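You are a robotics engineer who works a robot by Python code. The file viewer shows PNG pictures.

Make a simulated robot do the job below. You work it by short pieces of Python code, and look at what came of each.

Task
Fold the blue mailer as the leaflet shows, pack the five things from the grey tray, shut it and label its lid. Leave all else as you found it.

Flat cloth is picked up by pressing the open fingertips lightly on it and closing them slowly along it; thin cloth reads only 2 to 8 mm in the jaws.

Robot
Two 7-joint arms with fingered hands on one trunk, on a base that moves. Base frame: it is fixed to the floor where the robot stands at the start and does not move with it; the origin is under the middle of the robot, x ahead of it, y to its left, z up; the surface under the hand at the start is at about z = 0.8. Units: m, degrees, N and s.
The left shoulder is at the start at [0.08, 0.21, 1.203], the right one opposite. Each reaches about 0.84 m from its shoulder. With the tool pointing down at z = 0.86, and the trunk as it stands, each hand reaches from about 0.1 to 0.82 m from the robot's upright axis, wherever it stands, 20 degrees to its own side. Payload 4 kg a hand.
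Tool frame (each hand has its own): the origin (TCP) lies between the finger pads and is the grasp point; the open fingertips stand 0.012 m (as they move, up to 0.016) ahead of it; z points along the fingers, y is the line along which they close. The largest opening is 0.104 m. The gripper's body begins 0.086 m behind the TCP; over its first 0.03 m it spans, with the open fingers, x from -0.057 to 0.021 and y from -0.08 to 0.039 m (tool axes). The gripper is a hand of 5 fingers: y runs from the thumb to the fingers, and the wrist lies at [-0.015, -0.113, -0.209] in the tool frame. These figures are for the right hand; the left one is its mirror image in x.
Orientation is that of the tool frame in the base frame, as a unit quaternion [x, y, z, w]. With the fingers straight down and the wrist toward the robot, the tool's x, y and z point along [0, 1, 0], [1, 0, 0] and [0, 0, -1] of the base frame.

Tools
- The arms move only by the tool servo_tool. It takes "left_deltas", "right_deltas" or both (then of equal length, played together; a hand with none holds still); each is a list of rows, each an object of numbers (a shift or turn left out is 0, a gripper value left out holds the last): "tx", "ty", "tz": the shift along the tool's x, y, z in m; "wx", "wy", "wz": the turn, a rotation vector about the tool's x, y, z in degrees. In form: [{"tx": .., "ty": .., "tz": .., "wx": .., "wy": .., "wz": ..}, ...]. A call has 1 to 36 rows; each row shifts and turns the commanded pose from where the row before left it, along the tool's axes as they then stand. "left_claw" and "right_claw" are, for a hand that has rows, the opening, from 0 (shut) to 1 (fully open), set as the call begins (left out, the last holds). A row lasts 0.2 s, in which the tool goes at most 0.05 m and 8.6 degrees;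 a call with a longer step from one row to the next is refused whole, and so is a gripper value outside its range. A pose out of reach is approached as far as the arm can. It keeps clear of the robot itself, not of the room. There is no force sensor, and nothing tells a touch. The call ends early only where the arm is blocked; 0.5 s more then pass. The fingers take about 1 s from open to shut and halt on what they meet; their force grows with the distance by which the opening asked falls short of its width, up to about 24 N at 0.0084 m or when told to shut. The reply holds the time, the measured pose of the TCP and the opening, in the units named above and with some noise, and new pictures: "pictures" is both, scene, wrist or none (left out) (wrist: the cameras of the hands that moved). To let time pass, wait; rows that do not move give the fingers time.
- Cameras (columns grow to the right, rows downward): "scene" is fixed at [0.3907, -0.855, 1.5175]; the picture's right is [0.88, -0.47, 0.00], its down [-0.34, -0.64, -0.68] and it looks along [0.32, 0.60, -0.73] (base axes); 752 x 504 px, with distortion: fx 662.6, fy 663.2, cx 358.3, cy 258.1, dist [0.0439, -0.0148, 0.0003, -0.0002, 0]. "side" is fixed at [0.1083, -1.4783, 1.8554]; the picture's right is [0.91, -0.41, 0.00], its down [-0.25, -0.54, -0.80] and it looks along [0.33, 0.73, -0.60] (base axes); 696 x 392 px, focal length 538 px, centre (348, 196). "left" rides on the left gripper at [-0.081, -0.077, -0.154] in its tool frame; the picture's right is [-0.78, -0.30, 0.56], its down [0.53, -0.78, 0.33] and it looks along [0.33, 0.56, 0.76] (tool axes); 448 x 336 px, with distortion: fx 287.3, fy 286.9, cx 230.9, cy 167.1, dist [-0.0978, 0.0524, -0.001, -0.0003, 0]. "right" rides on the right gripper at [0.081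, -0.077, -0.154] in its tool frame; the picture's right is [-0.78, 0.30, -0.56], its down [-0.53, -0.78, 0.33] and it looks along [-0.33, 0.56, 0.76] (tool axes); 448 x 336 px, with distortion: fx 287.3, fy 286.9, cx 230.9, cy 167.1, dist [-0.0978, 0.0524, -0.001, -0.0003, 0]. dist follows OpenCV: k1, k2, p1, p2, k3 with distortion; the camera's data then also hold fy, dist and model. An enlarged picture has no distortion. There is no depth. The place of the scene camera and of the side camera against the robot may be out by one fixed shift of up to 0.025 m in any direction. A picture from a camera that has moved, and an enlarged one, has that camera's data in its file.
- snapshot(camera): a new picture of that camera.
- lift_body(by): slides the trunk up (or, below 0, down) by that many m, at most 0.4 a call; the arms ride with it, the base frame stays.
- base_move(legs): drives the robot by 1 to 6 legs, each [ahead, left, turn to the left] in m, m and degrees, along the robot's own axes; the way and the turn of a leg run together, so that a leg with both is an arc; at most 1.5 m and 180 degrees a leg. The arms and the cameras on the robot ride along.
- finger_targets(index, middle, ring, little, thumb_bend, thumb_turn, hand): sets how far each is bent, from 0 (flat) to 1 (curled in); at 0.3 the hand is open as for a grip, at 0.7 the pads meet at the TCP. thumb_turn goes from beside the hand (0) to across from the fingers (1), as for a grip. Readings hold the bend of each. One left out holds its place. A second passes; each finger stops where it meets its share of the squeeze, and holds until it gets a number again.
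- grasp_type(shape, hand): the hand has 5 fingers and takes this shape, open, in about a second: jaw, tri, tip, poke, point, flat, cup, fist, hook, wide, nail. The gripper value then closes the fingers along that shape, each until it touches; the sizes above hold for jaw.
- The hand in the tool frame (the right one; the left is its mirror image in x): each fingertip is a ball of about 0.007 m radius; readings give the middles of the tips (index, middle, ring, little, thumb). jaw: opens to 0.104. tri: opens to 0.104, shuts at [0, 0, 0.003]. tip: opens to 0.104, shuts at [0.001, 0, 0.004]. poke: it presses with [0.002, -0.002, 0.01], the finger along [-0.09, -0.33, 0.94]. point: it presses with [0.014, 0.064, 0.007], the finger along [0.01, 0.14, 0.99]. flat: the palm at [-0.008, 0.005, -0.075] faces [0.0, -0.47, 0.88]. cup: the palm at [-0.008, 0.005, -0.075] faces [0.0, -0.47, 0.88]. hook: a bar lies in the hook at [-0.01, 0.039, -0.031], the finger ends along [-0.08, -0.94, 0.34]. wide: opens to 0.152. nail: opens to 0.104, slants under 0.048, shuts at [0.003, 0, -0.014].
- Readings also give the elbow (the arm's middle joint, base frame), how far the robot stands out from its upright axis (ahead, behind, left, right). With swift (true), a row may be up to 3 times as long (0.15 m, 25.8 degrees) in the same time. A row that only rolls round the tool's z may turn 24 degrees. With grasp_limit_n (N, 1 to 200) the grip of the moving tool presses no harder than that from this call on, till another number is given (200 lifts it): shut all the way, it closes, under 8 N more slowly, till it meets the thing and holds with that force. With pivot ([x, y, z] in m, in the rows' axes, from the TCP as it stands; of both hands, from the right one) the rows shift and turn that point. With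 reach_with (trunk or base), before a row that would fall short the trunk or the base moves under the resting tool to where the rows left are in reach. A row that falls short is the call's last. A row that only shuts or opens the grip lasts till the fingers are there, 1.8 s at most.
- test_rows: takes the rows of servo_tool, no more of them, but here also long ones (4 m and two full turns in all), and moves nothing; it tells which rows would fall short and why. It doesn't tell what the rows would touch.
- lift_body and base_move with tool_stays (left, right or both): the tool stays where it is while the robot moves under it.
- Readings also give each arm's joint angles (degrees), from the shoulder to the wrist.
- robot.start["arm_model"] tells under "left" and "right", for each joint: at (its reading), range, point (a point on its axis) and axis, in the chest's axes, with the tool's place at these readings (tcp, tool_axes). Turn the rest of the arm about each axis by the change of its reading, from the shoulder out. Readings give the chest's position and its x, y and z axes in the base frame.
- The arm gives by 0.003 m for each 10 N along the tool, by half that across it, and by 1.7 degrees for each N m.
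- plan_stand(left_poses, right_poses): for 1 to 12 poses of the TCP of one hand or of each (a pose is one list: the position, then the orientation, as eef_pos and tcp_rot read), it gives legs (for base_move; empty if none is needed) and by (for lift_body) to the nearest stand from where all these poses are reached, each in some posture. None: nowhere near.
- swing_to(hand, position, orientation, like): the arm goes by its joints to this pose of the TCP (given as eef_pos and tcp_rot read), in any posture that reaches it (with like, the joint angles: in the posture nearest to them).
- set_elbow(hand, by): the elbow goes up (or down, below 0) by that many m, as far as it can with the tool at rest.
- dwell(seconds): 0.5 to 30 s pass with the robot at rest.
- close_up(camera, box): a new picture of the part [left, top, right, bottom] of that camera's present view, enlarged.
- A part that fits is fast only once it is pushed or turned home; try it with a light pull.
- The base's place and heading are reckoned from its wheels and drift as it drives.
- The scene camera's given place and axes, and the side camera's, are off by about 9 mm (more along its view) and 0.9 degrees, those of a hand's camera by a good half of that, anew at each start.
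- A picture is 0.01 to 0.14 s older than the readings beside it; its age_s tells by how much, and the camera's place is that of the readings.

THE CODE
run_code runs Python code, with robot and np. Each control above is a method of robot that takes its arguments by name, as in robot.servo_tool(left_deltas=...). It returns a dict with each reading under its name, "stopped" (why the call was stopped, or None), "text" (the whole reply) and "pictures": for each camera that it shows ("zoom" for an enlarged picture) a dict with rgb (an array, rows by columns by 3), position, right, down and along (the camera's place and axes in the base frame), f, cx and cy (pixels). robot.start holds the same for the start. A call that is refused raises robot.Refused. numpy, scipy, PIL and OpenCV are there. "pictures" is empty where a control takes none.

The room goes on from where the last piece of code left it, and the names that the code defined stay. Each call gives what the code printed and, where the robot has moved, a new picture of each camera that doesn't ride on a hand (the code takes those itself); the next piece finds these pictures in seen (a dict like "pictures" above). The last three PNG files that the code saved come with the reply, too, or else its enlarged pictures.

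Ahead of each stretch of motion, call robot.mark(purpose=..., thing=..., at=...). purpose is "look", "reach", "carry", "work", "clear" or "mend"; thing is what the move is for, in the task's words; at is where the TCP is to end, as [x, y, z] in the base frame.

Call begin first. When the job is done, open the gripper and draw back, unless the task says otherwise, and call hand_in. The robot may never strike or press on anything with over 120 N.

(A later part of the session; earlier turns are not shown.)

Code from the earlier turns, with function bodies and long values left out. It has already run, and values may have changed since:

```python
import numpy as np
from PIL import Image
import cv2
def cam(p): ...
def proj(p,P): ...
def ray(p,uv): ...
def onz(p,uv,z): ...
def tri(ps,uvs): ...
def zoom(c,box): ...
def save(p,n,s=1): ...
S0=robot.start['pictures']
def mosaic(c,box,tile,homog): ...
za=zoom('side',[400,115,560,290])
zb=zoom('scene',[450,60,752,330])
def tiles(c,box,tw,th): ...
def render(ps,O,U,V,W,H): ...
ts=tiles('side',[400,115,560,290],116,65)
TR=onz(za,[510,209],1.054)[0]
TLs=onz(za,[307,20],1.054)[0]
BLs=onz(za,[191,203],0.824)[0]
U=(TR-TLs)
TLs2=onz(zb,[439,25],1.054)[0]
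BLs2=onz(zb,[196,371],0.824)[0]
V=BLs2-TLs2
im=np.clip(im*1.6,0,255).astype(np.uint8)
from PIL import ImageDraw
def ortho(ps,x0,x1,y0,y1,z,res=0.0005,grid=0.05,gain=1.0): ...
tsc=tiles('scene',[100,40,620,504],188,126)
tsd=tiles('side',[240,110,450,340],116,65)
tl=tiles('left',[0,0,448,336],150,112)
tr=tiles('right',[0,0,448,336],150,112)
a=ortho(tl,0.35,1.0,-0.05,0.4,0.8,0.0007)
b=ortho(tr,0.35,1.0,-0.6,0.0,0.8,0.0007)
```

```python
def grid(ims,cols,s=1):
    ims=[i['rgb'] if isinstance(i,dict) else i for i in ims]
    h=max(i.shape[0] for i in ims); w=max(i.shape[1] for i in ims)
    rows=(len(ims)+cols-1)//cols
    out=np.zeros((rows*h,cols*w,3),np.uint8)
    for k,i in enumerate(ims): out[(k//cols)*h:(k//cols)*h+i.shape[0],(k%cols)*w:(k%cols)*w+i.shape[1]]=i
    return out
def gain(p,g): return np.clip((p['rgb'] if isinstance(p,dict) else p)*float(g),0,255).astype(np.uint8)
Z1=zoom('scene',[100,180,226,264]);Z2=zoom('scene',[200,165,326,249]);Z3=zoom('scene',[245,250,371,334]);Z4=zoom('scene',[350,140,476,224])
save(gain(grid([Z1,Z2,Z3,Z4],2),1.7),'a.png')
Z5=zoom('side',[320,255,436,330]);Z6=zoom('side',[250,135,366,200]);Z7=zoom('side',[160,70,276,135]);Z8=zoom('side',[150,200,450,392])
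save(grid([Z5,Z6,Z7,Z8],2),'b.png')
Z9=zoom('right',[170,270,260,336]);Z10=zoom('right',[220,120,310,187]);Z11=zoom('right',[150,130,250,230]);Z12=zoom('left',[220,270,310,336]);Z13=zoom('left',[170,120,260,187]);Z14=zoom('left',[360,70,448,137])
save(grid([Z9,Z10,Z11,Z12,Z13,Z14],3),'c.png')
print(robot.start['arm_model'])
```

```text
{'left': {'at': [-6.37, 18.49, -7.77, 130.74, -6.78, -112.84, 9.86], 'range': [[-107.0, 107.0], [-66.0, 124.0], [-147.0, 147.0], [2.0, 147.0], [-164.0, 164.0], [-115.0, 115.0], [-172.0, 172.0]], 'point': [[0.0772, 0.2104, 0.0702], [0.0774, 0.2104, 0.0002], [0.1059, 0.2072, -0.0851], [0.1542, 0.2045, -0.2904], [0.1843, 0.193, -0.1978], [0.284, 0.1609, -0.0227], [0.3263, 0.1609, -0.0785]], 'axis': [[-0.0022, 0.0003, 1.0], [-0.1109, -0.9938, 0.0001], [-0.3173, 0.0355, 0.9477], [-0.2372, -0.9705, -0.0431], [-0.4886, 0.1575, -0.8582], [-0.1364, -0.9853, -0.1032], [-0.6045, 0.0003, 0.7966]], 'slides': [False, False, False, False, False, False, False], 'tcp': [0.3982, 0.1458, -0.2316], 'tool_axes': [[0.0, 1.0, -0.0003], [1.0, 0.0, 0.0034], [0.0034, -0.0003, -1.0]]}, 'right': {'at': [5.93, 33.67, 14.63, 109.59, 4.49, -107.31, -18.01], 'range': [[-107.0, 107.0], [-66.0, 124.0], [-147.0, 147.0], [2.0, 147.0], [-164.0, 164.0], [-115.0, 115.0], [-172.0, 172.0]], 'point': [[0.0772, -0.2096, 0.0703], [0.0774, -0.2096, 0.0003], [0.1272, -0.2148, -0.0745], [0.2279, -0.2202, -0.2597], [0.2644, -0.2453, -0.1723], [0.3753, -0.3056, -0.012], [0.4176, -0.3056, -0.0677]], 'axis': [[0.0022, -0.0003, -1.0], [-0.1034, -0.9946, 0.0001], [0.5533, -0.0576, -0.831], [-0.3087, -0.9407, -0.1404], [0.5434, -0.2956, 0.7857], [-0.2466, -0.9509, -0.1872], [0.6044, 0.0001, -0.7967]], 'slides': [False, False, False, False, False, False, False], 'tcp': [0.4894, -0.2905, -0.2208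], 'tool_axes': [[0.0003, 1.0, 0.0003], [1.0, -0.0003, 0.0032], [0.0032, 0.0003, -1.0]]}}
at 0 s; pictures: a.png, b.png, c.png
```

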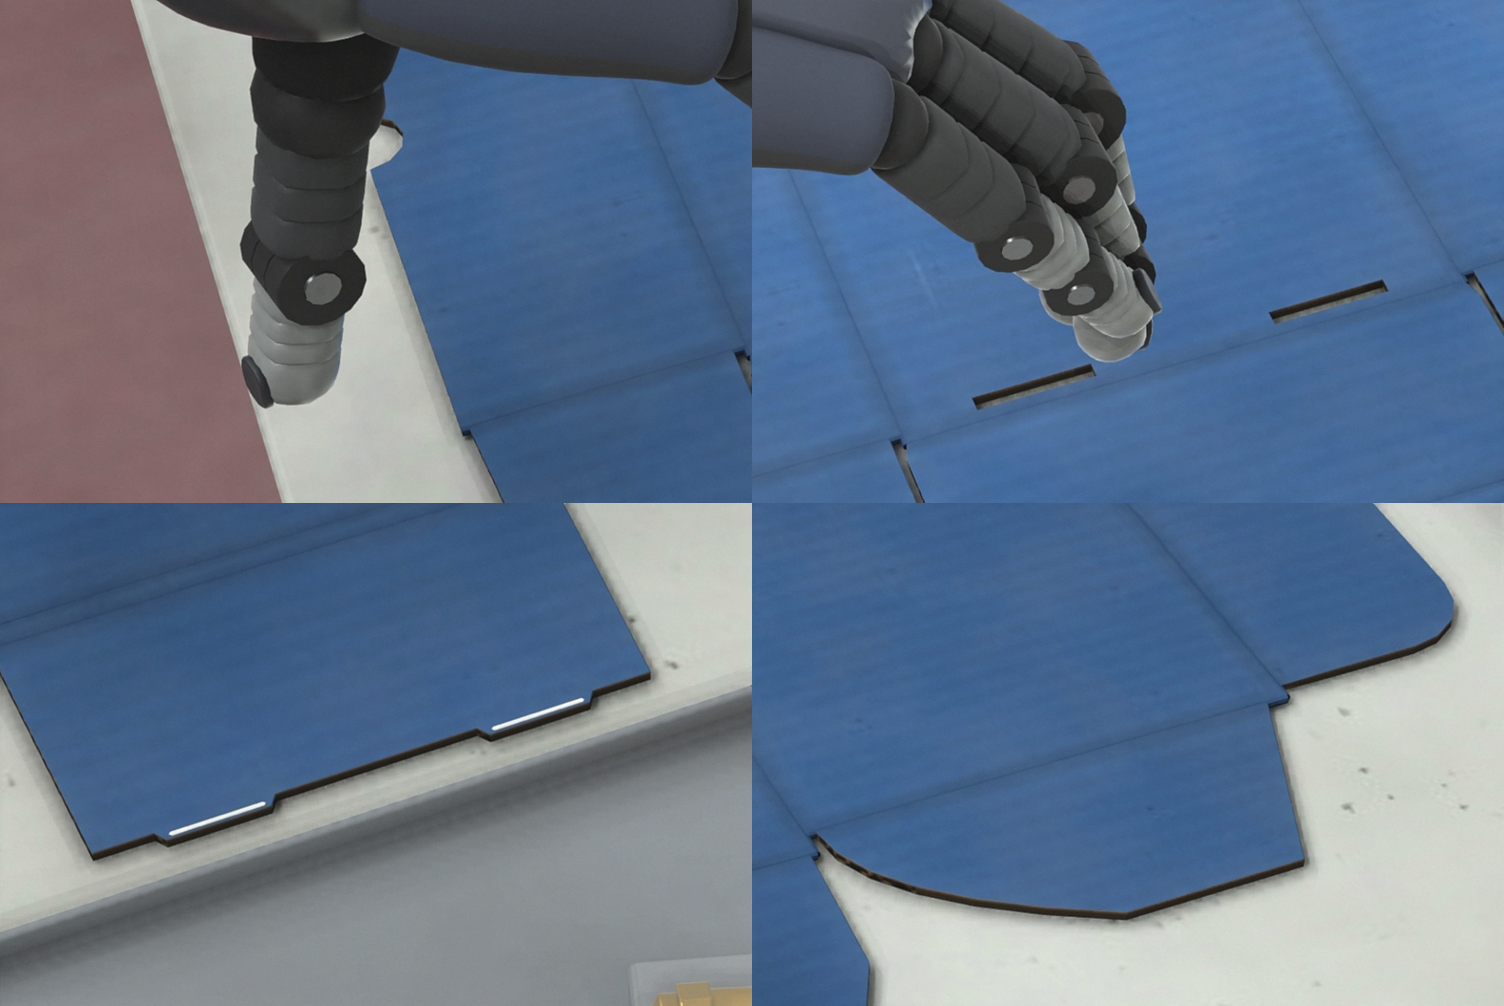

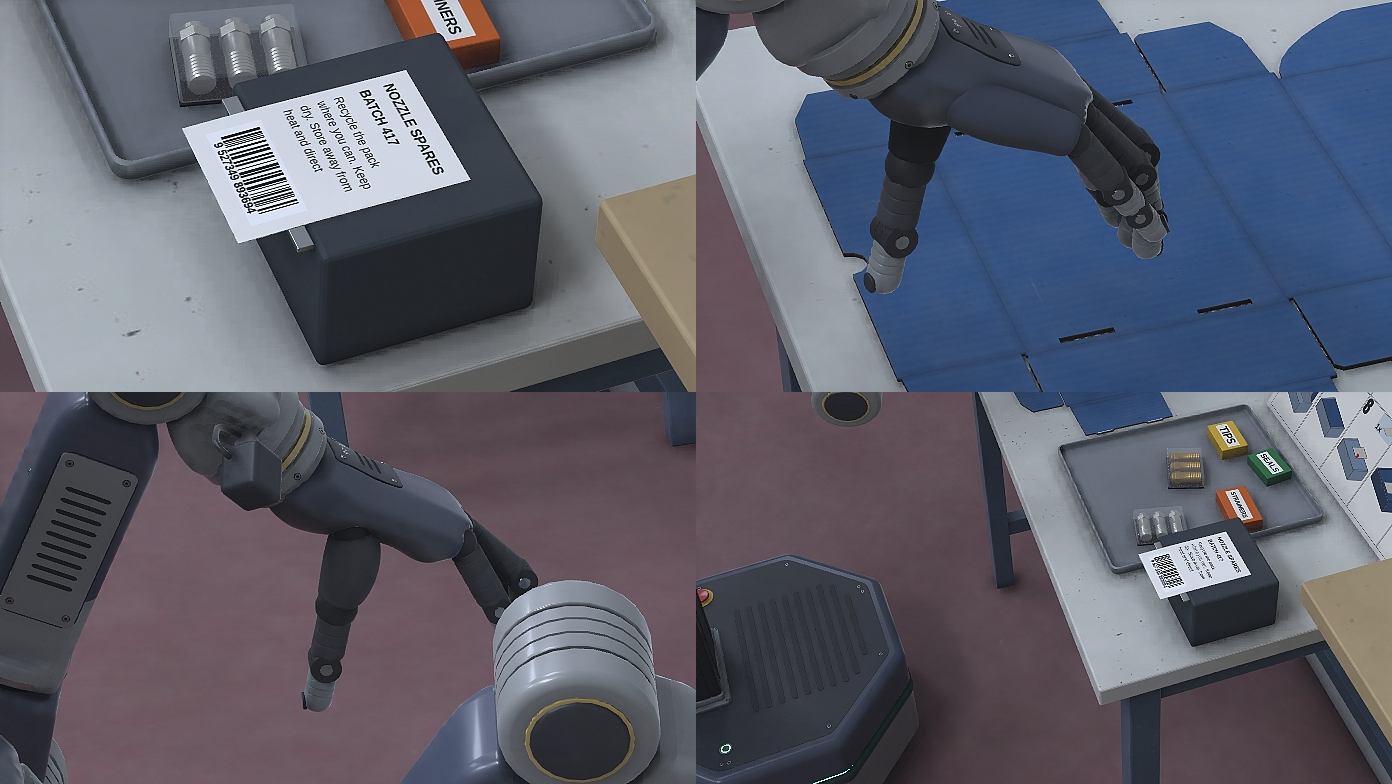

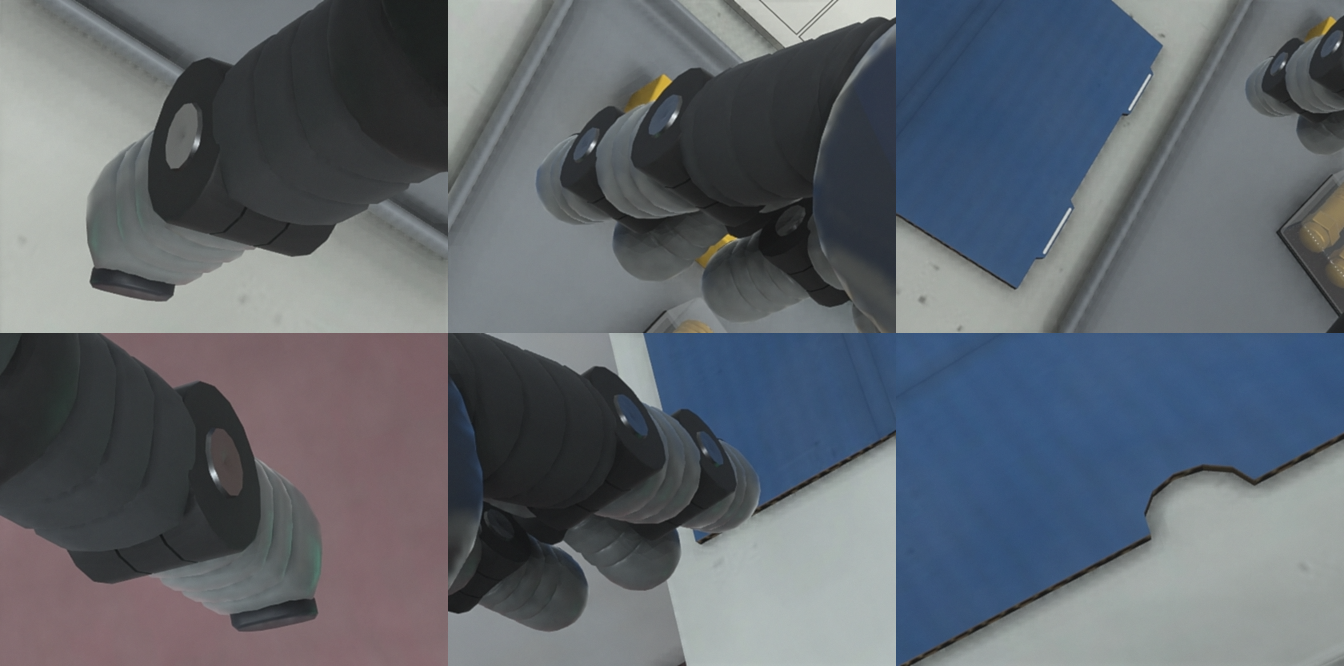

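```python
from scipy.spatial.transform import Rotation as Rot
from scipy import ndimage as ndi
from scipy.optimize import least_squares
def blue(im):
    im=im.astype(float); r,g,b=im[...,0],im[...,1],im[...,2]
    return (b-r)/(b+r+20)
O={}
for n,t in dict(scene=tsc,side=tsd,left=tl,right=tr).items():
    O[n]=ortho(t,0.4,1.05,-0.35,0.3,0.8,0.0004,grid=0)
def bmask(im):
    im=im.astype(float); d=im[...,2]-im[...,0]
    q=(blue(im)>0.2)
    ref=ndi.maximum_filter(ndi.gaussian_filter(d*q,1.5),13)
    m=(d>0.5*ref)&(ref>25)&(ndi.binary_dilation(q,iterations=3))
    m=ndi.binary_opening(m,iterations=2)
    lab,n=ndi.label(m); s=ndi.sum(m,lab,range(1,n+1)); return lab==(1+np.argmax(s))
M={n:bmask(O[n]) for n in O}
save(grid([(np.stack([M[n]]*3,-1)*255).astype(np.uint8)[::2,::2] for n in M],2),'a.png')
st=robot.start
def tips_world(r,h):
    R=Rot.from_quat(r[h+'_tcp_rot']); return np.array(r[h+'_eef_pos'])+R.apply(np.array(r[h+'_fingertips']))
def mark_pts(p,P,rad=0.007,col=(255,0,0),g=1.0):
    im=gain(p,g).copy(); P=np.atleast_2d(P)
    for X,q in zip(P,proj(p,P)):
        d=(X-p['position'])@p['along']
        if d>0.01 and abs(q).max()<5000:
            cv2.circle(im,(int(round(q[0])),int(round(q[1]))),max(2,int(rad*p['f']/d)),col,1); cv2.circle(im,(int(round(q[0])),int(round(q[1]))),1,col,-1)
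    return im
TW={h:tips_world(st,h) for h in('left','right')}
save(grid([mark_pts(z,TW['right']) for z in (Z9,Z10)]+[mark_pts(z,TW['left']) for z in (Z12,Z13)],2),'b.png',1.5)
```

```text
at 0 s; pictures: a.png, b.png
```

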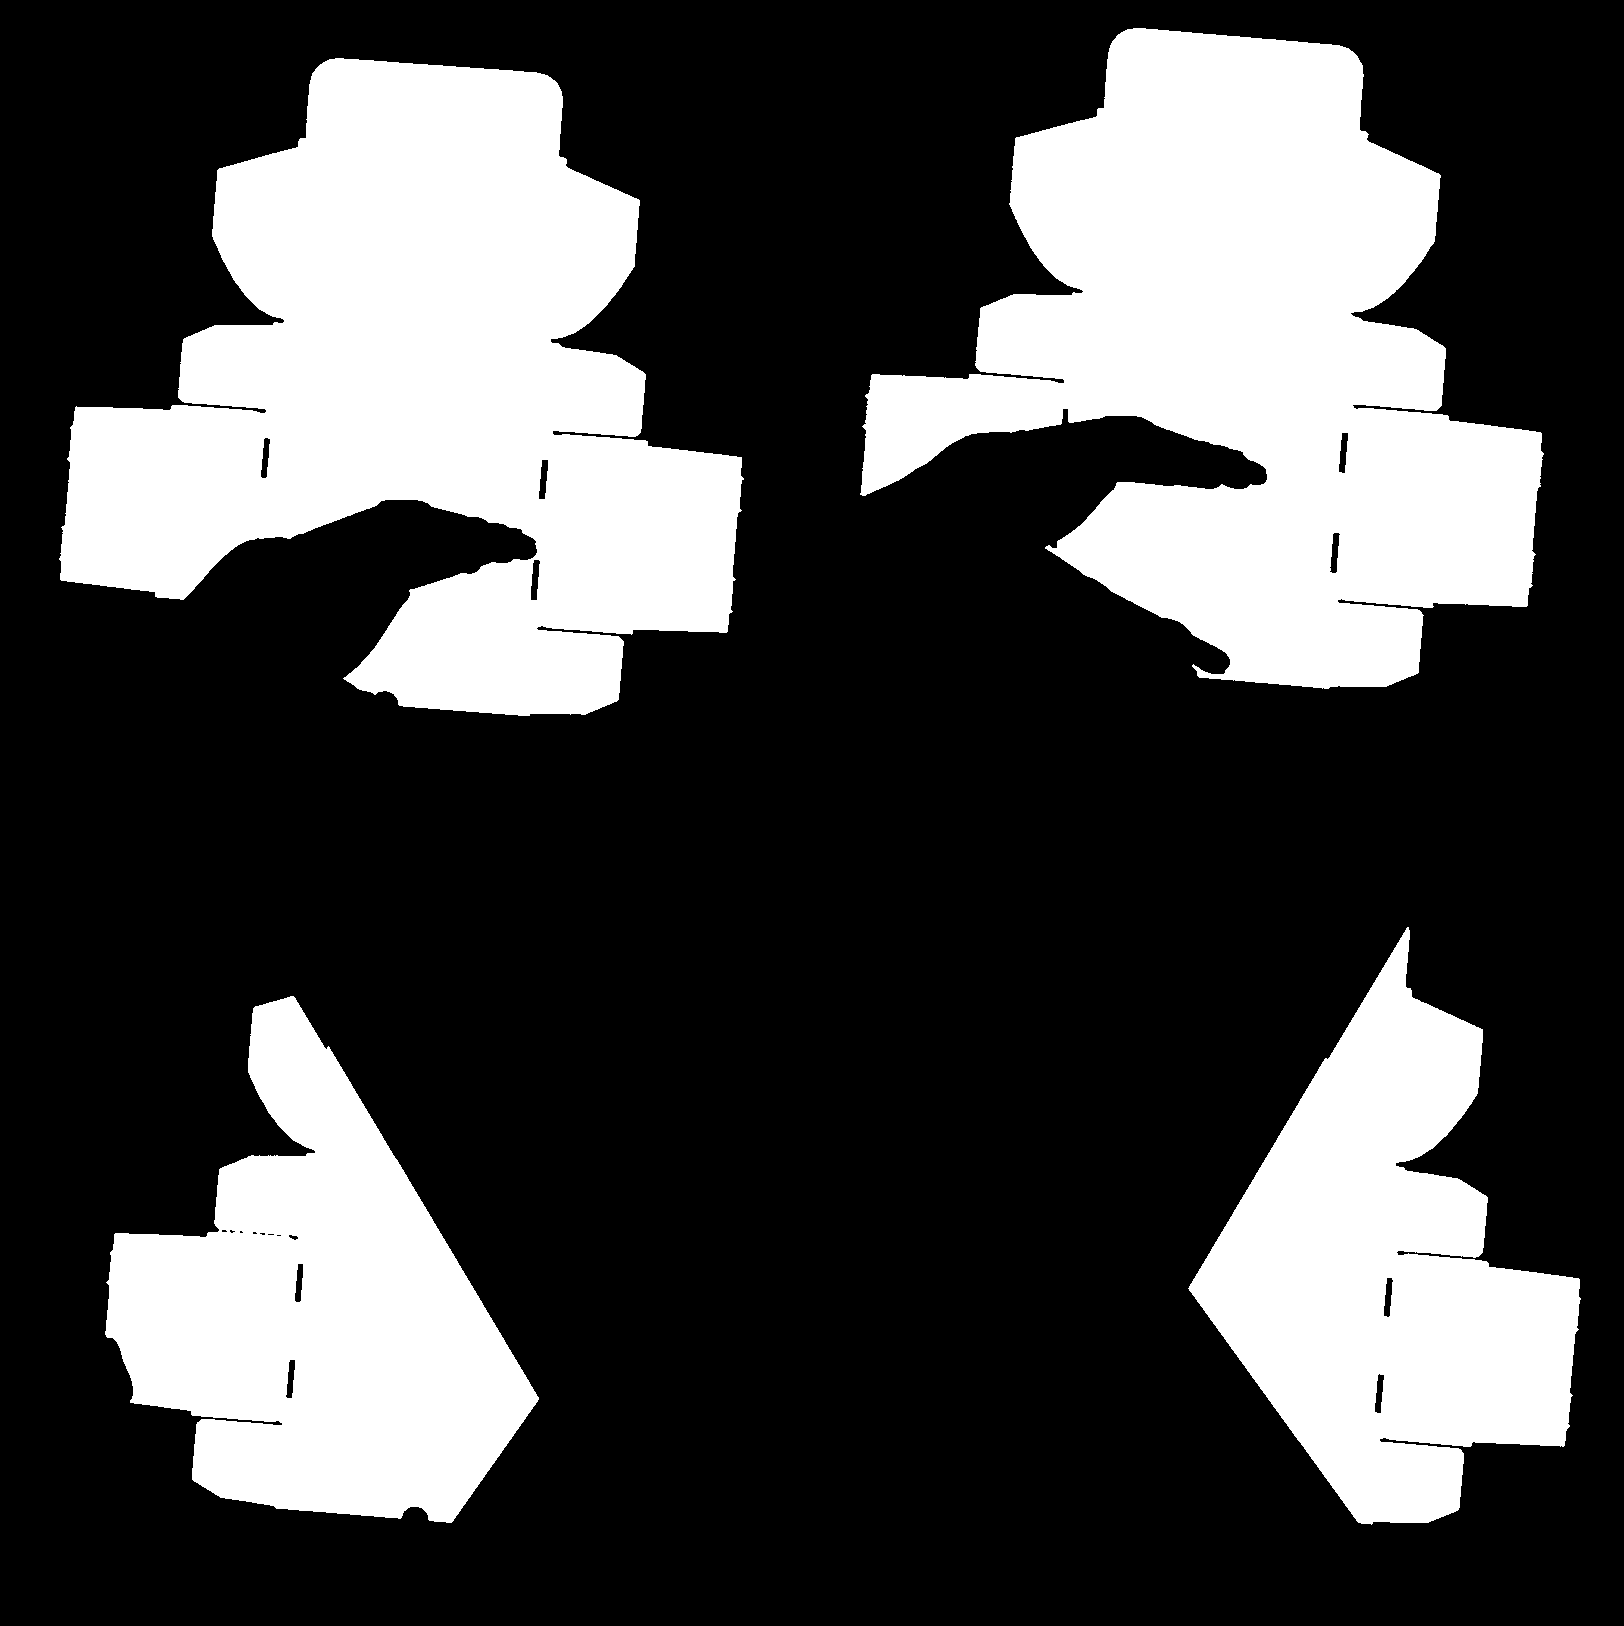

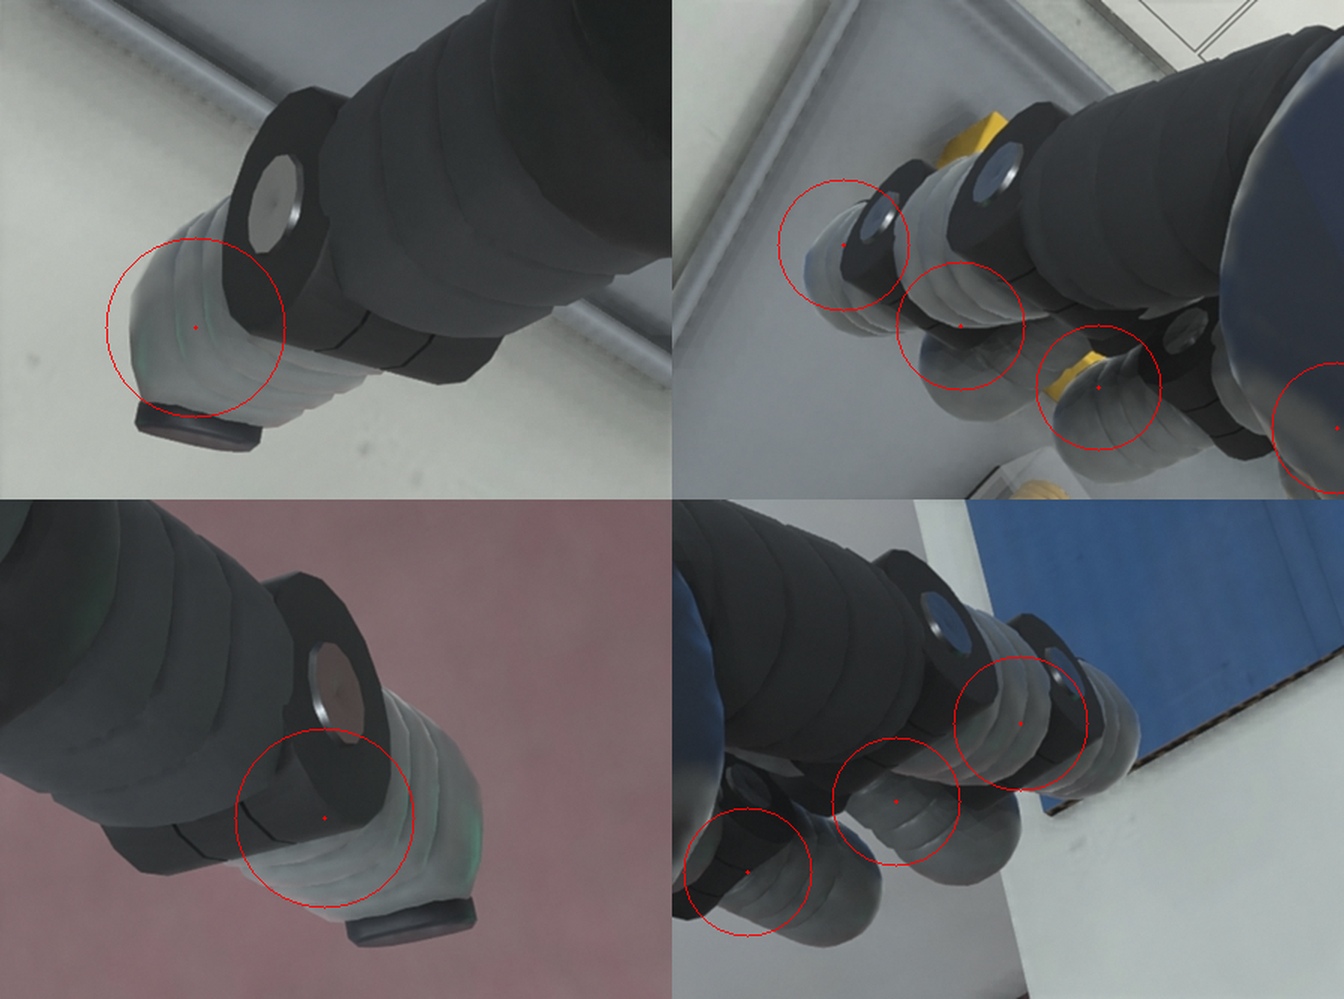

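```python
def corr(p,c):
    q=dict(p); Rc=np.stack([p['right'],p['down'],p['along']],1)
    u,_,vt=np.linalg.svd(Rc); Rc=u@vt
    R2=Rc@Rot.from_rotvec(c[3:]).as_matrix()
    q['position']=p['position']+Rc@c[:3]; q['right'],q['down'],q['along']=R2.T
    return q
res=0.0004
def px2w(uv): return np.stack([1.05-uv[:,1]*res,0.3-uv[:,0]*res,np.full(len(uv),0.8)],1)
def w2px(P): return np.stack([(0.3-P[:,1])/res,(1.05-P[:,0])/res],1)
def sdf(m): return ndi.gaussian_filter(np.where(m,-(ndi.distance_transform_edt(m)-0.5),ndi.distance_transform_edt(~m)-0.5),1)
SD=sdf(M['scene'])
base={'scene':tsc[0],'side':tsd[0],'left':tl[0],'right':tr[0]}
def nod(p): q=cam(p); q.pop('dist',None); return q
base={k:nod(v) for k,v in base.items()}
C={}
for n in ('side','left','right'):
    cs,_=cv2.findContours(M[n].astype(np.uint8),cv2.RETR_LIST,cv2.CHAIN_APPROX_NONE)
    c=np.concatenate([k[:,0,:] for k in cs]).astype(float)[::8]
    s=sdf(M[n]); gy,gx=np.gradient(s); ii=(c[:,1].astype(int),c[:,0].astype(int))
    g=np.stack([gx[ii],gy[ii]],1); c=c-g*s[ii][:,None]/np.maximum((g**2).sum(1),0.3)[:,None]
    C[n]=proj(base[n],px2w(c))
tipobs=[('right',Z9,TW['right'][4],(148,223)),('right',Z10,TW['right'][0],(131,181)),('right',Z10,TW['right'][1],(207,239)),('right',Z10,TW['right'][2],(295,280)),
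('left',Z12,TW['left'][4],(261,222)),('left',Z13,TW['left'][0],(268,155)),('left',Z13,TW['left'][1],(191,215)),('left',Z13,TW['left'][2],(99,256)),
('scene',Z1,TW['right'][4],(297,366)),('side',Z6,TW['right'][4],(190,276)),('side',Z7,TW['left'][4],(318,298))]
names=['scene','side','left','right']
# rough corner pairs (ortho px at 0.0007) to start
def o7(u,v,y1): return np.array([[1.0-v*0.0007,y1-u*0.0007,0.8]])
pairs=[('side',o7(140,357,.35),o7(157,393,.35)),('side',o7(793,130,.35),o7(804,158,.35)),('side',o7(891,622,.35),o7(905,651,.35)),('side',o7(304,87,.35),o7(320,122,.35)),
('left',o7(273,409,.4),o7(157,393,.35)),('left',o7(432,151,.4),o7(320,122,.35)),('left',o7(633,738,.4),o7(527,736,.35)),
('right',o7(981-642,177,0),o7(804,158,.35)),('right',o7(1073-642,653,0),o7(905,651,.35)),('right',o7(953-642,726,0),o7(780,728,.35))]
def toscene(n,uv,x):
    cs={k:x[6*i:6*i+6] for i,k in enumerate(names)}
    P=onz(corr(base[n],cs[n]),uv,x[24])
    q=proj(corr(base['scene'],cs['scene']),P)
    return w2px(onz(base['scene'],q,0.8))
def fun(x,sel=None):
    cs={k:x[6*i:6*i+6] for i,k in enumerate(names)}; r=[]
    for n in names:
        sp,sr=((0.018,0.012) if n in('scene','side') else (0.004,0.007))
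        r+=list(cs[n][:3]/sp)+list(cs[n][3:]/sr)
    for n,z,P,uv in tipobs:
        p=corr(z,cs[n]); d=(P-p['position'])@p['along']
        r+=list((proj(p,P)[0]-uv)*d/p['f']/0.0008)
    if sel is None:
        for n,a,b in pairs: r+=list((toscene(n,proj(base[n],a),x)-w2px(b))[0]/2)
    else:
        for n in C:
            q=toscene(n,C[n][sel[n]],x); r+=list(ndi.map_coordinates(SD,[q[:,1],q[:,0]],order=1)/3)
    return np.array(r)
x=np.zeros(25);x[24]=0.8
x=least_squares(fun,x,x_scale=0.01).x
for th in (5,3,2.5):
    sel={}
    for n in C:
        q=toscene(n,C[n],x); sel[n]=abs(ndi.map_coordinates(SD,[q[:,1],q[:,0]],order=1,cval=99))<th
    o=least_squares(fun,x,x_scale=0.01,args=(sel,),diff_step=None); x=o.x
np.set_printoptions(precision=4,suppress=True,linewidth=150)
print(x[:24].reshape(4,6),x[24],{n:(sel[n].sum(),len(sel[n])) for n in sel}); print(o.fun[24:24+22]); print(np.std(o.fun[46:])*3*0.4,'mm')
print(np.sqrt(np.diag(np.linalg.inv(o.jac.T@o.jac))))
CAL={k:x[6*i:6*i+6].copy() for i,k in enumerate(names)}
save(grid([mark_pts(corr(z,CAL[n]),np.concatenate([TW['right'],TW['left']]),g=1.5) for n,z in (('scene',Z1),('scene',Z2),('side',Z6),('side',Z7))],2),'a.png')
```

```text
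[[-0.0033  0.0191  0.021   0.0097  0.0041  0.0028]
 [-0.0094  0.019   0.0225  0.0003 -0.0022 -0.0015]
 [-0.0042 -0.001  -0.0017  0.0006 -0.0077 -0.0002]
 [-0.0011 -0.0017 -0.0064  0.0073 -0.0077 -0.003 ]] 0.8020664294216683 {'side': (np.int64(721), 936), 'left': (np.int64(231), 503), 'right': (np.int64(375), 524)}
[ 0.867  -1.1382 -0.008   0.9575 -0.22   -0.1369  0.163  -0.2526 -0.0416 -1.0539  0.4948  0.4406 -0.689  -1.2408 -2.009  -0.2493 -0.62   -1.0835
 -0.9598 -0.0536 -1.8412  3.2147]
0.19874226684135732 mm
[0.0014 0.0012 0.0027 0.0014 0.0018 0.0012 0.0026 0.0019 0.0052 0.0013 0.0018 0.0011 0.0007 0.0006 0.001  0.002  0.0029 0.0014 0.0008 0.0006 0.0007
 0.0022 0.0028 0.0016 0.0009]
at 0 s; pictures: a.png
```

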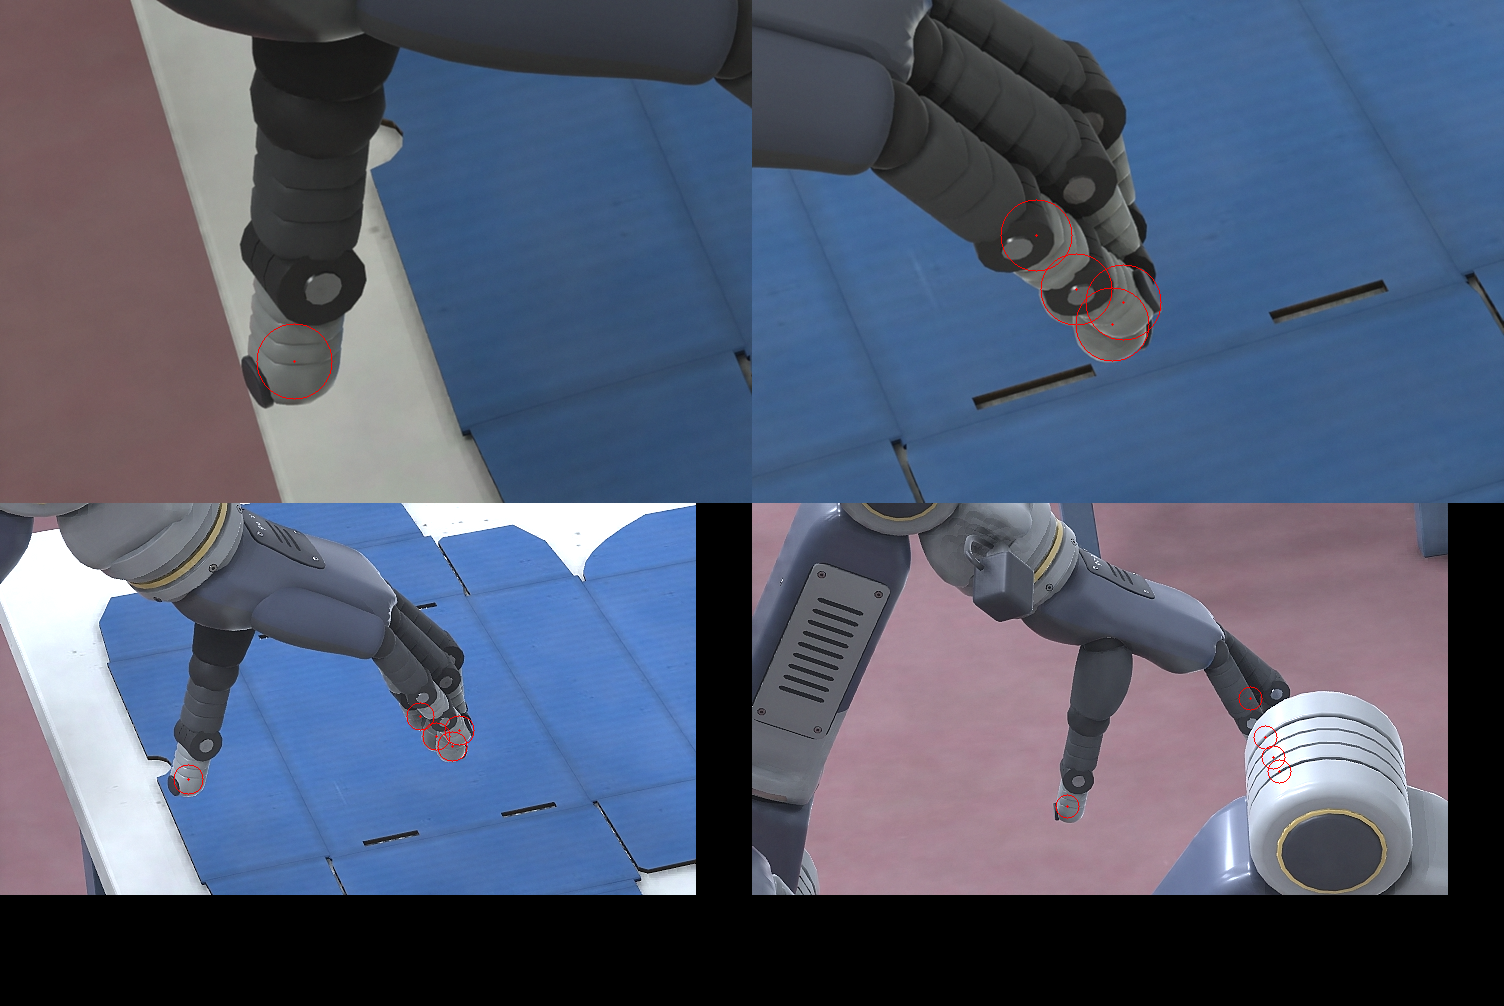

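```python
tipobs[-1]=('side',Z7,TW['left'][4],(317,307))
tipobs+= [('scene',Z2,TW['right'][2],(360,327)),('side',Z6,TW['right'][2],(452,245))]
o=least_squares(fun,x,x_scale=0.01,args=(sel,)); x=o.x
print(x[:24].reshape(4,6),x[24]); print(o.fun[24:24+26])
CAL={k:x[6*i:6*i+6].copy() for i,k in enumerate(names)}
ZT=x[24]
def Z(c,box): return corr(zoom(c,box),CAL[c])
def snap(c): return corr(robot.snapshot(camera=c)['pictures'][c],CAL[c])
cs_={n:[corr(p,CAL[n]) for p in t] for n,t in dict(scene=tsc,side=tsd,left=tl,right=tr).items()}
def w(n,u,v,y1): return onz(corr(base[n],CAL[n]),proj(base[n],o7(u,v,y1)),ZT)[0]
s1=w('left',485,466,.4); s2=w('left',475,576,.4); s3=w('right',872-642,482,0); s4=w('right',862-642,592,0)
print(s1,s2,s3,s4)
ctr=(s1+s2+s3+s4)/4; vv=(s1+s2-s3-s4); vv/=np.linalg.norm(vv); print(ctr,np.degrees(np.arctan2(-vv[0],vv[1])))
BOX=dict(c=ctr.copy(),yaw=np.degrees(np.arctan2(-vv[0],vv[1])))
BOX['c'][2]=0.80
def BR(): return Rot.from_euler('z',BOX['yaw'],degrees=True)
def b2w(p): return BOX['c']+BR().apply(np.array(p,float))
def w2b(p): return BR().inv().apply(np.array(p,float)-BOX['c'])
def borth(ps,u0,u1,v0,v1,h,res=0.0004,g=0.02,gn=1.0):
    W=int((v1-v0)/res);H=int((u1-u0)/res)
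    im=render(ps,b2w([u1,v1,h]),BR().apply([0,-res,0]),BR().apply([-res,0,0]),W,H)
    I=Image.fromarray(gain(im,gn)); d=ImageDraw.Draw(I,'RGBA')
    if g:
        for a in np.arange(np.ceil(u0/g)*g,u1,g):
            q=(u1-a)/res; d.line([0,q,W,q],fill=(255,255,0,50)); d.text((2,q),'%d'%round(a*1000),fill=(255,0,0,255))
        for a in np.arange(np.ceil(v0/g)*g,v1,g):
            q=(v1-a)/res; d.line([q,0,q,H],fill=(255,255,0,50)); d.text((q+2,2),'%d'%round(a*1000),fill=(255,0,0,255))
    return np.array(I)
save(borth(cs_['scene'],-0.2,0.4,-0.32,0.32,ZT-0.8,0.0004,0.05,1.7),'a.png')
save(borth(cs_['right'],-0.2,0.15,-0.32,0.0,ZT-0.8,0.00025,0.05,1.3),'b.png')
```

```text
[[-0.004   0.0191  0.0188  0.0099  0.0053  0.0042]
 [-0.011   0.0188  0.0185  0.0004 -0.0011 -0.0001]
 [-0.004  -0.0011 -0.0016  0.0013 -0.0108  0.001 ]
 [-0.0012 -0.002  -0.0072  0.0068 -0.0069 -0.0014]] 0.8024107086345951
[ 1.0253 -1.3759 -0.2875  1.2433 -0.5503  0.0746 -0.2288 -0.1059  0.4276 -0.7574  1.0392  0.7411 -0.1036 -0.9136 -1.3877  0.1035 -0.0562 -0.3654
 -0.5575  0.8847 -1.0378 -1.059   0.1118 -0.1994 -0.2684 -0.118 ]
[0.681  0.0659 0.8024] [0.6027 0.0729 0.8024] [ 0.6626 -0.152   0.8024] [ 0.5846 -0.1455  0.8024]
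[ 0.6327 -0.0397  0.8024] -4.782155781299616
at 0 s; pictures: a.png, b.png
```

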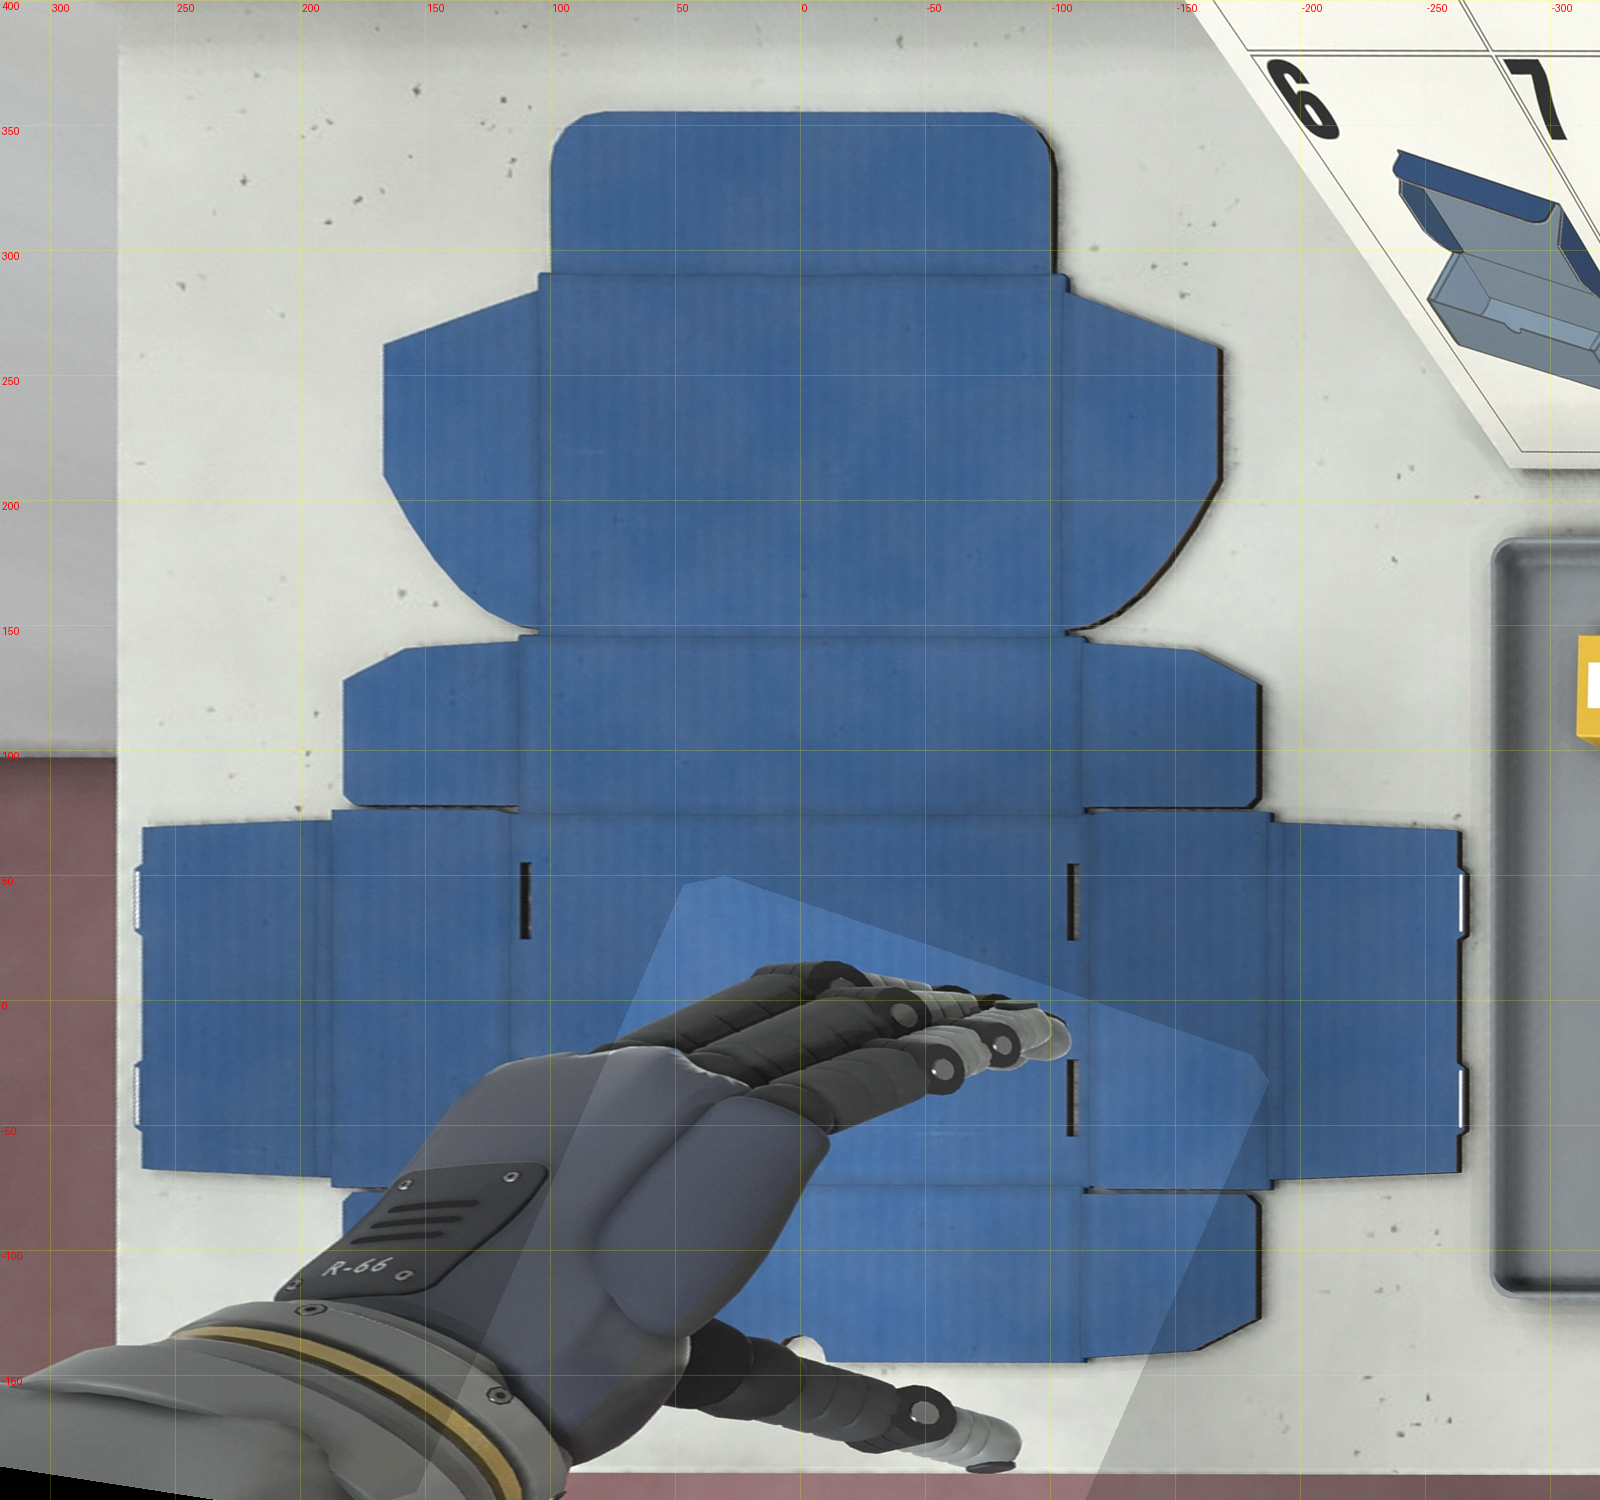

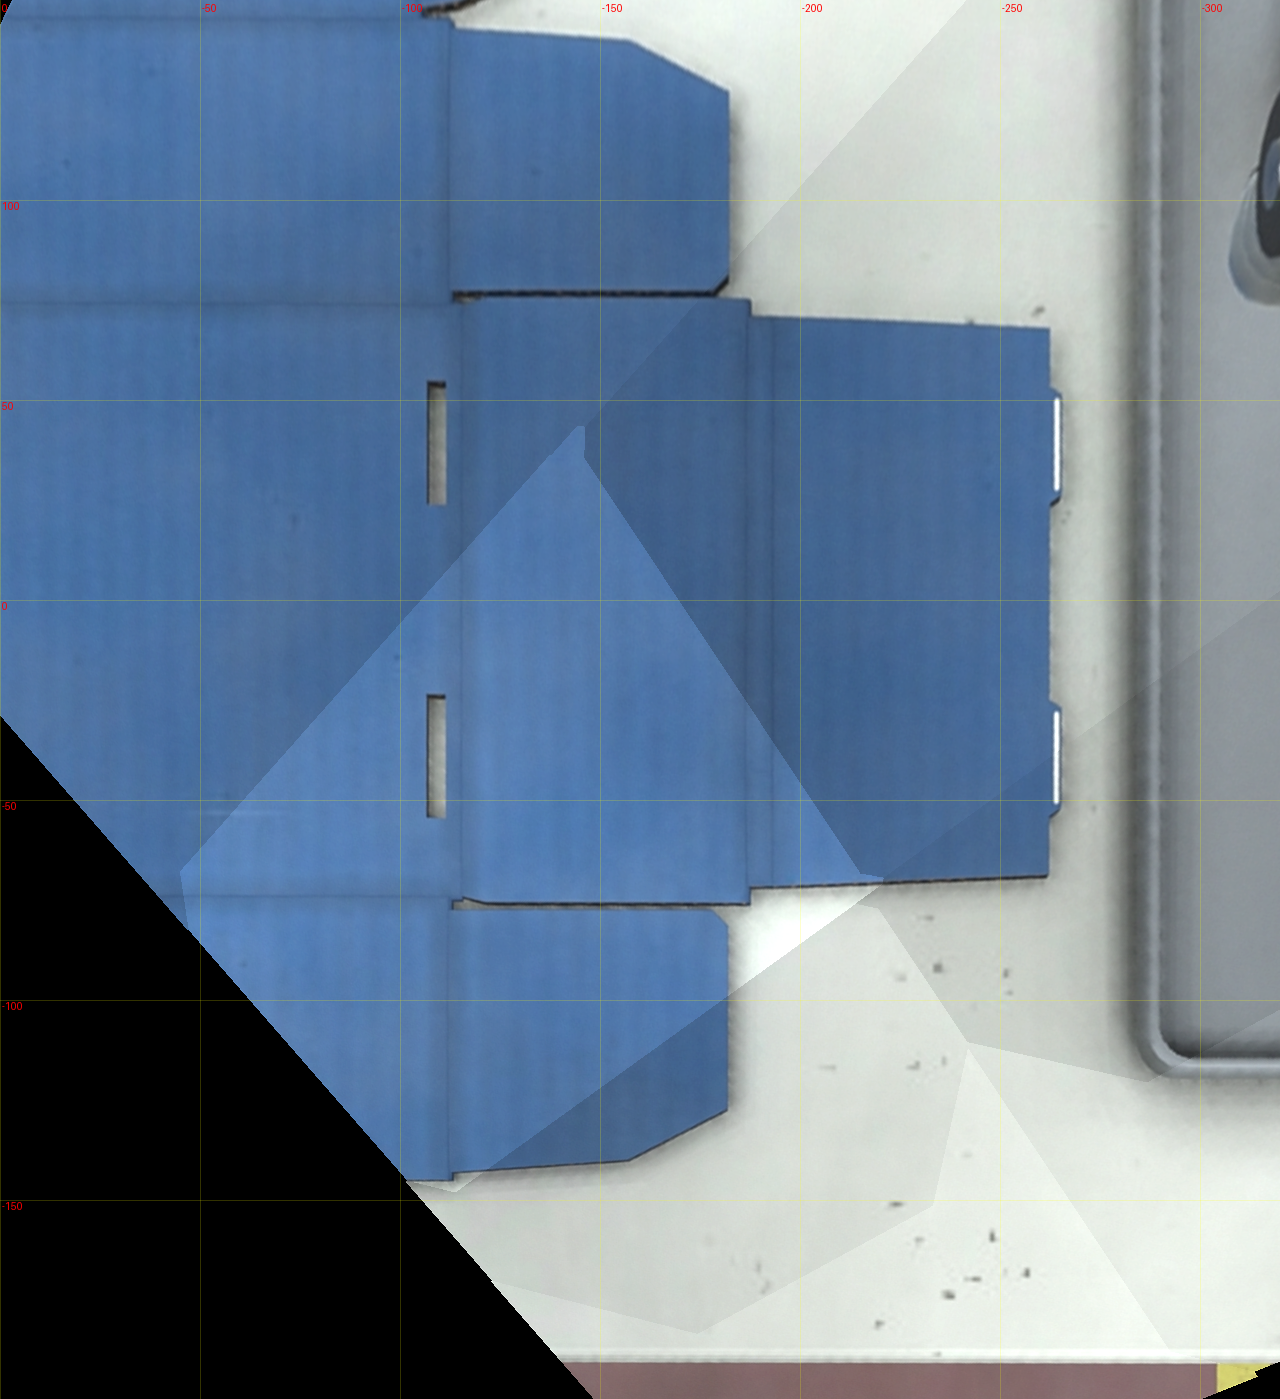

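```python
A1=Z('side',[60,240,360,392]); A2=Z('side',[240,150,360,310])
save(grid([A1,A2],1),'a.png',1.5)
A3=Z('scene',[0,0,300,260]); A4=Z('side',[170,60,350,200])
save(grid([gain(A3,1.8),A4],1),'b.png',1.5)
A5=Z('left',[200,130,448,336]); save(A5,'c.png',1.5)
```

```text
at 0 s; pictures: a.png, b.png, c.png
```

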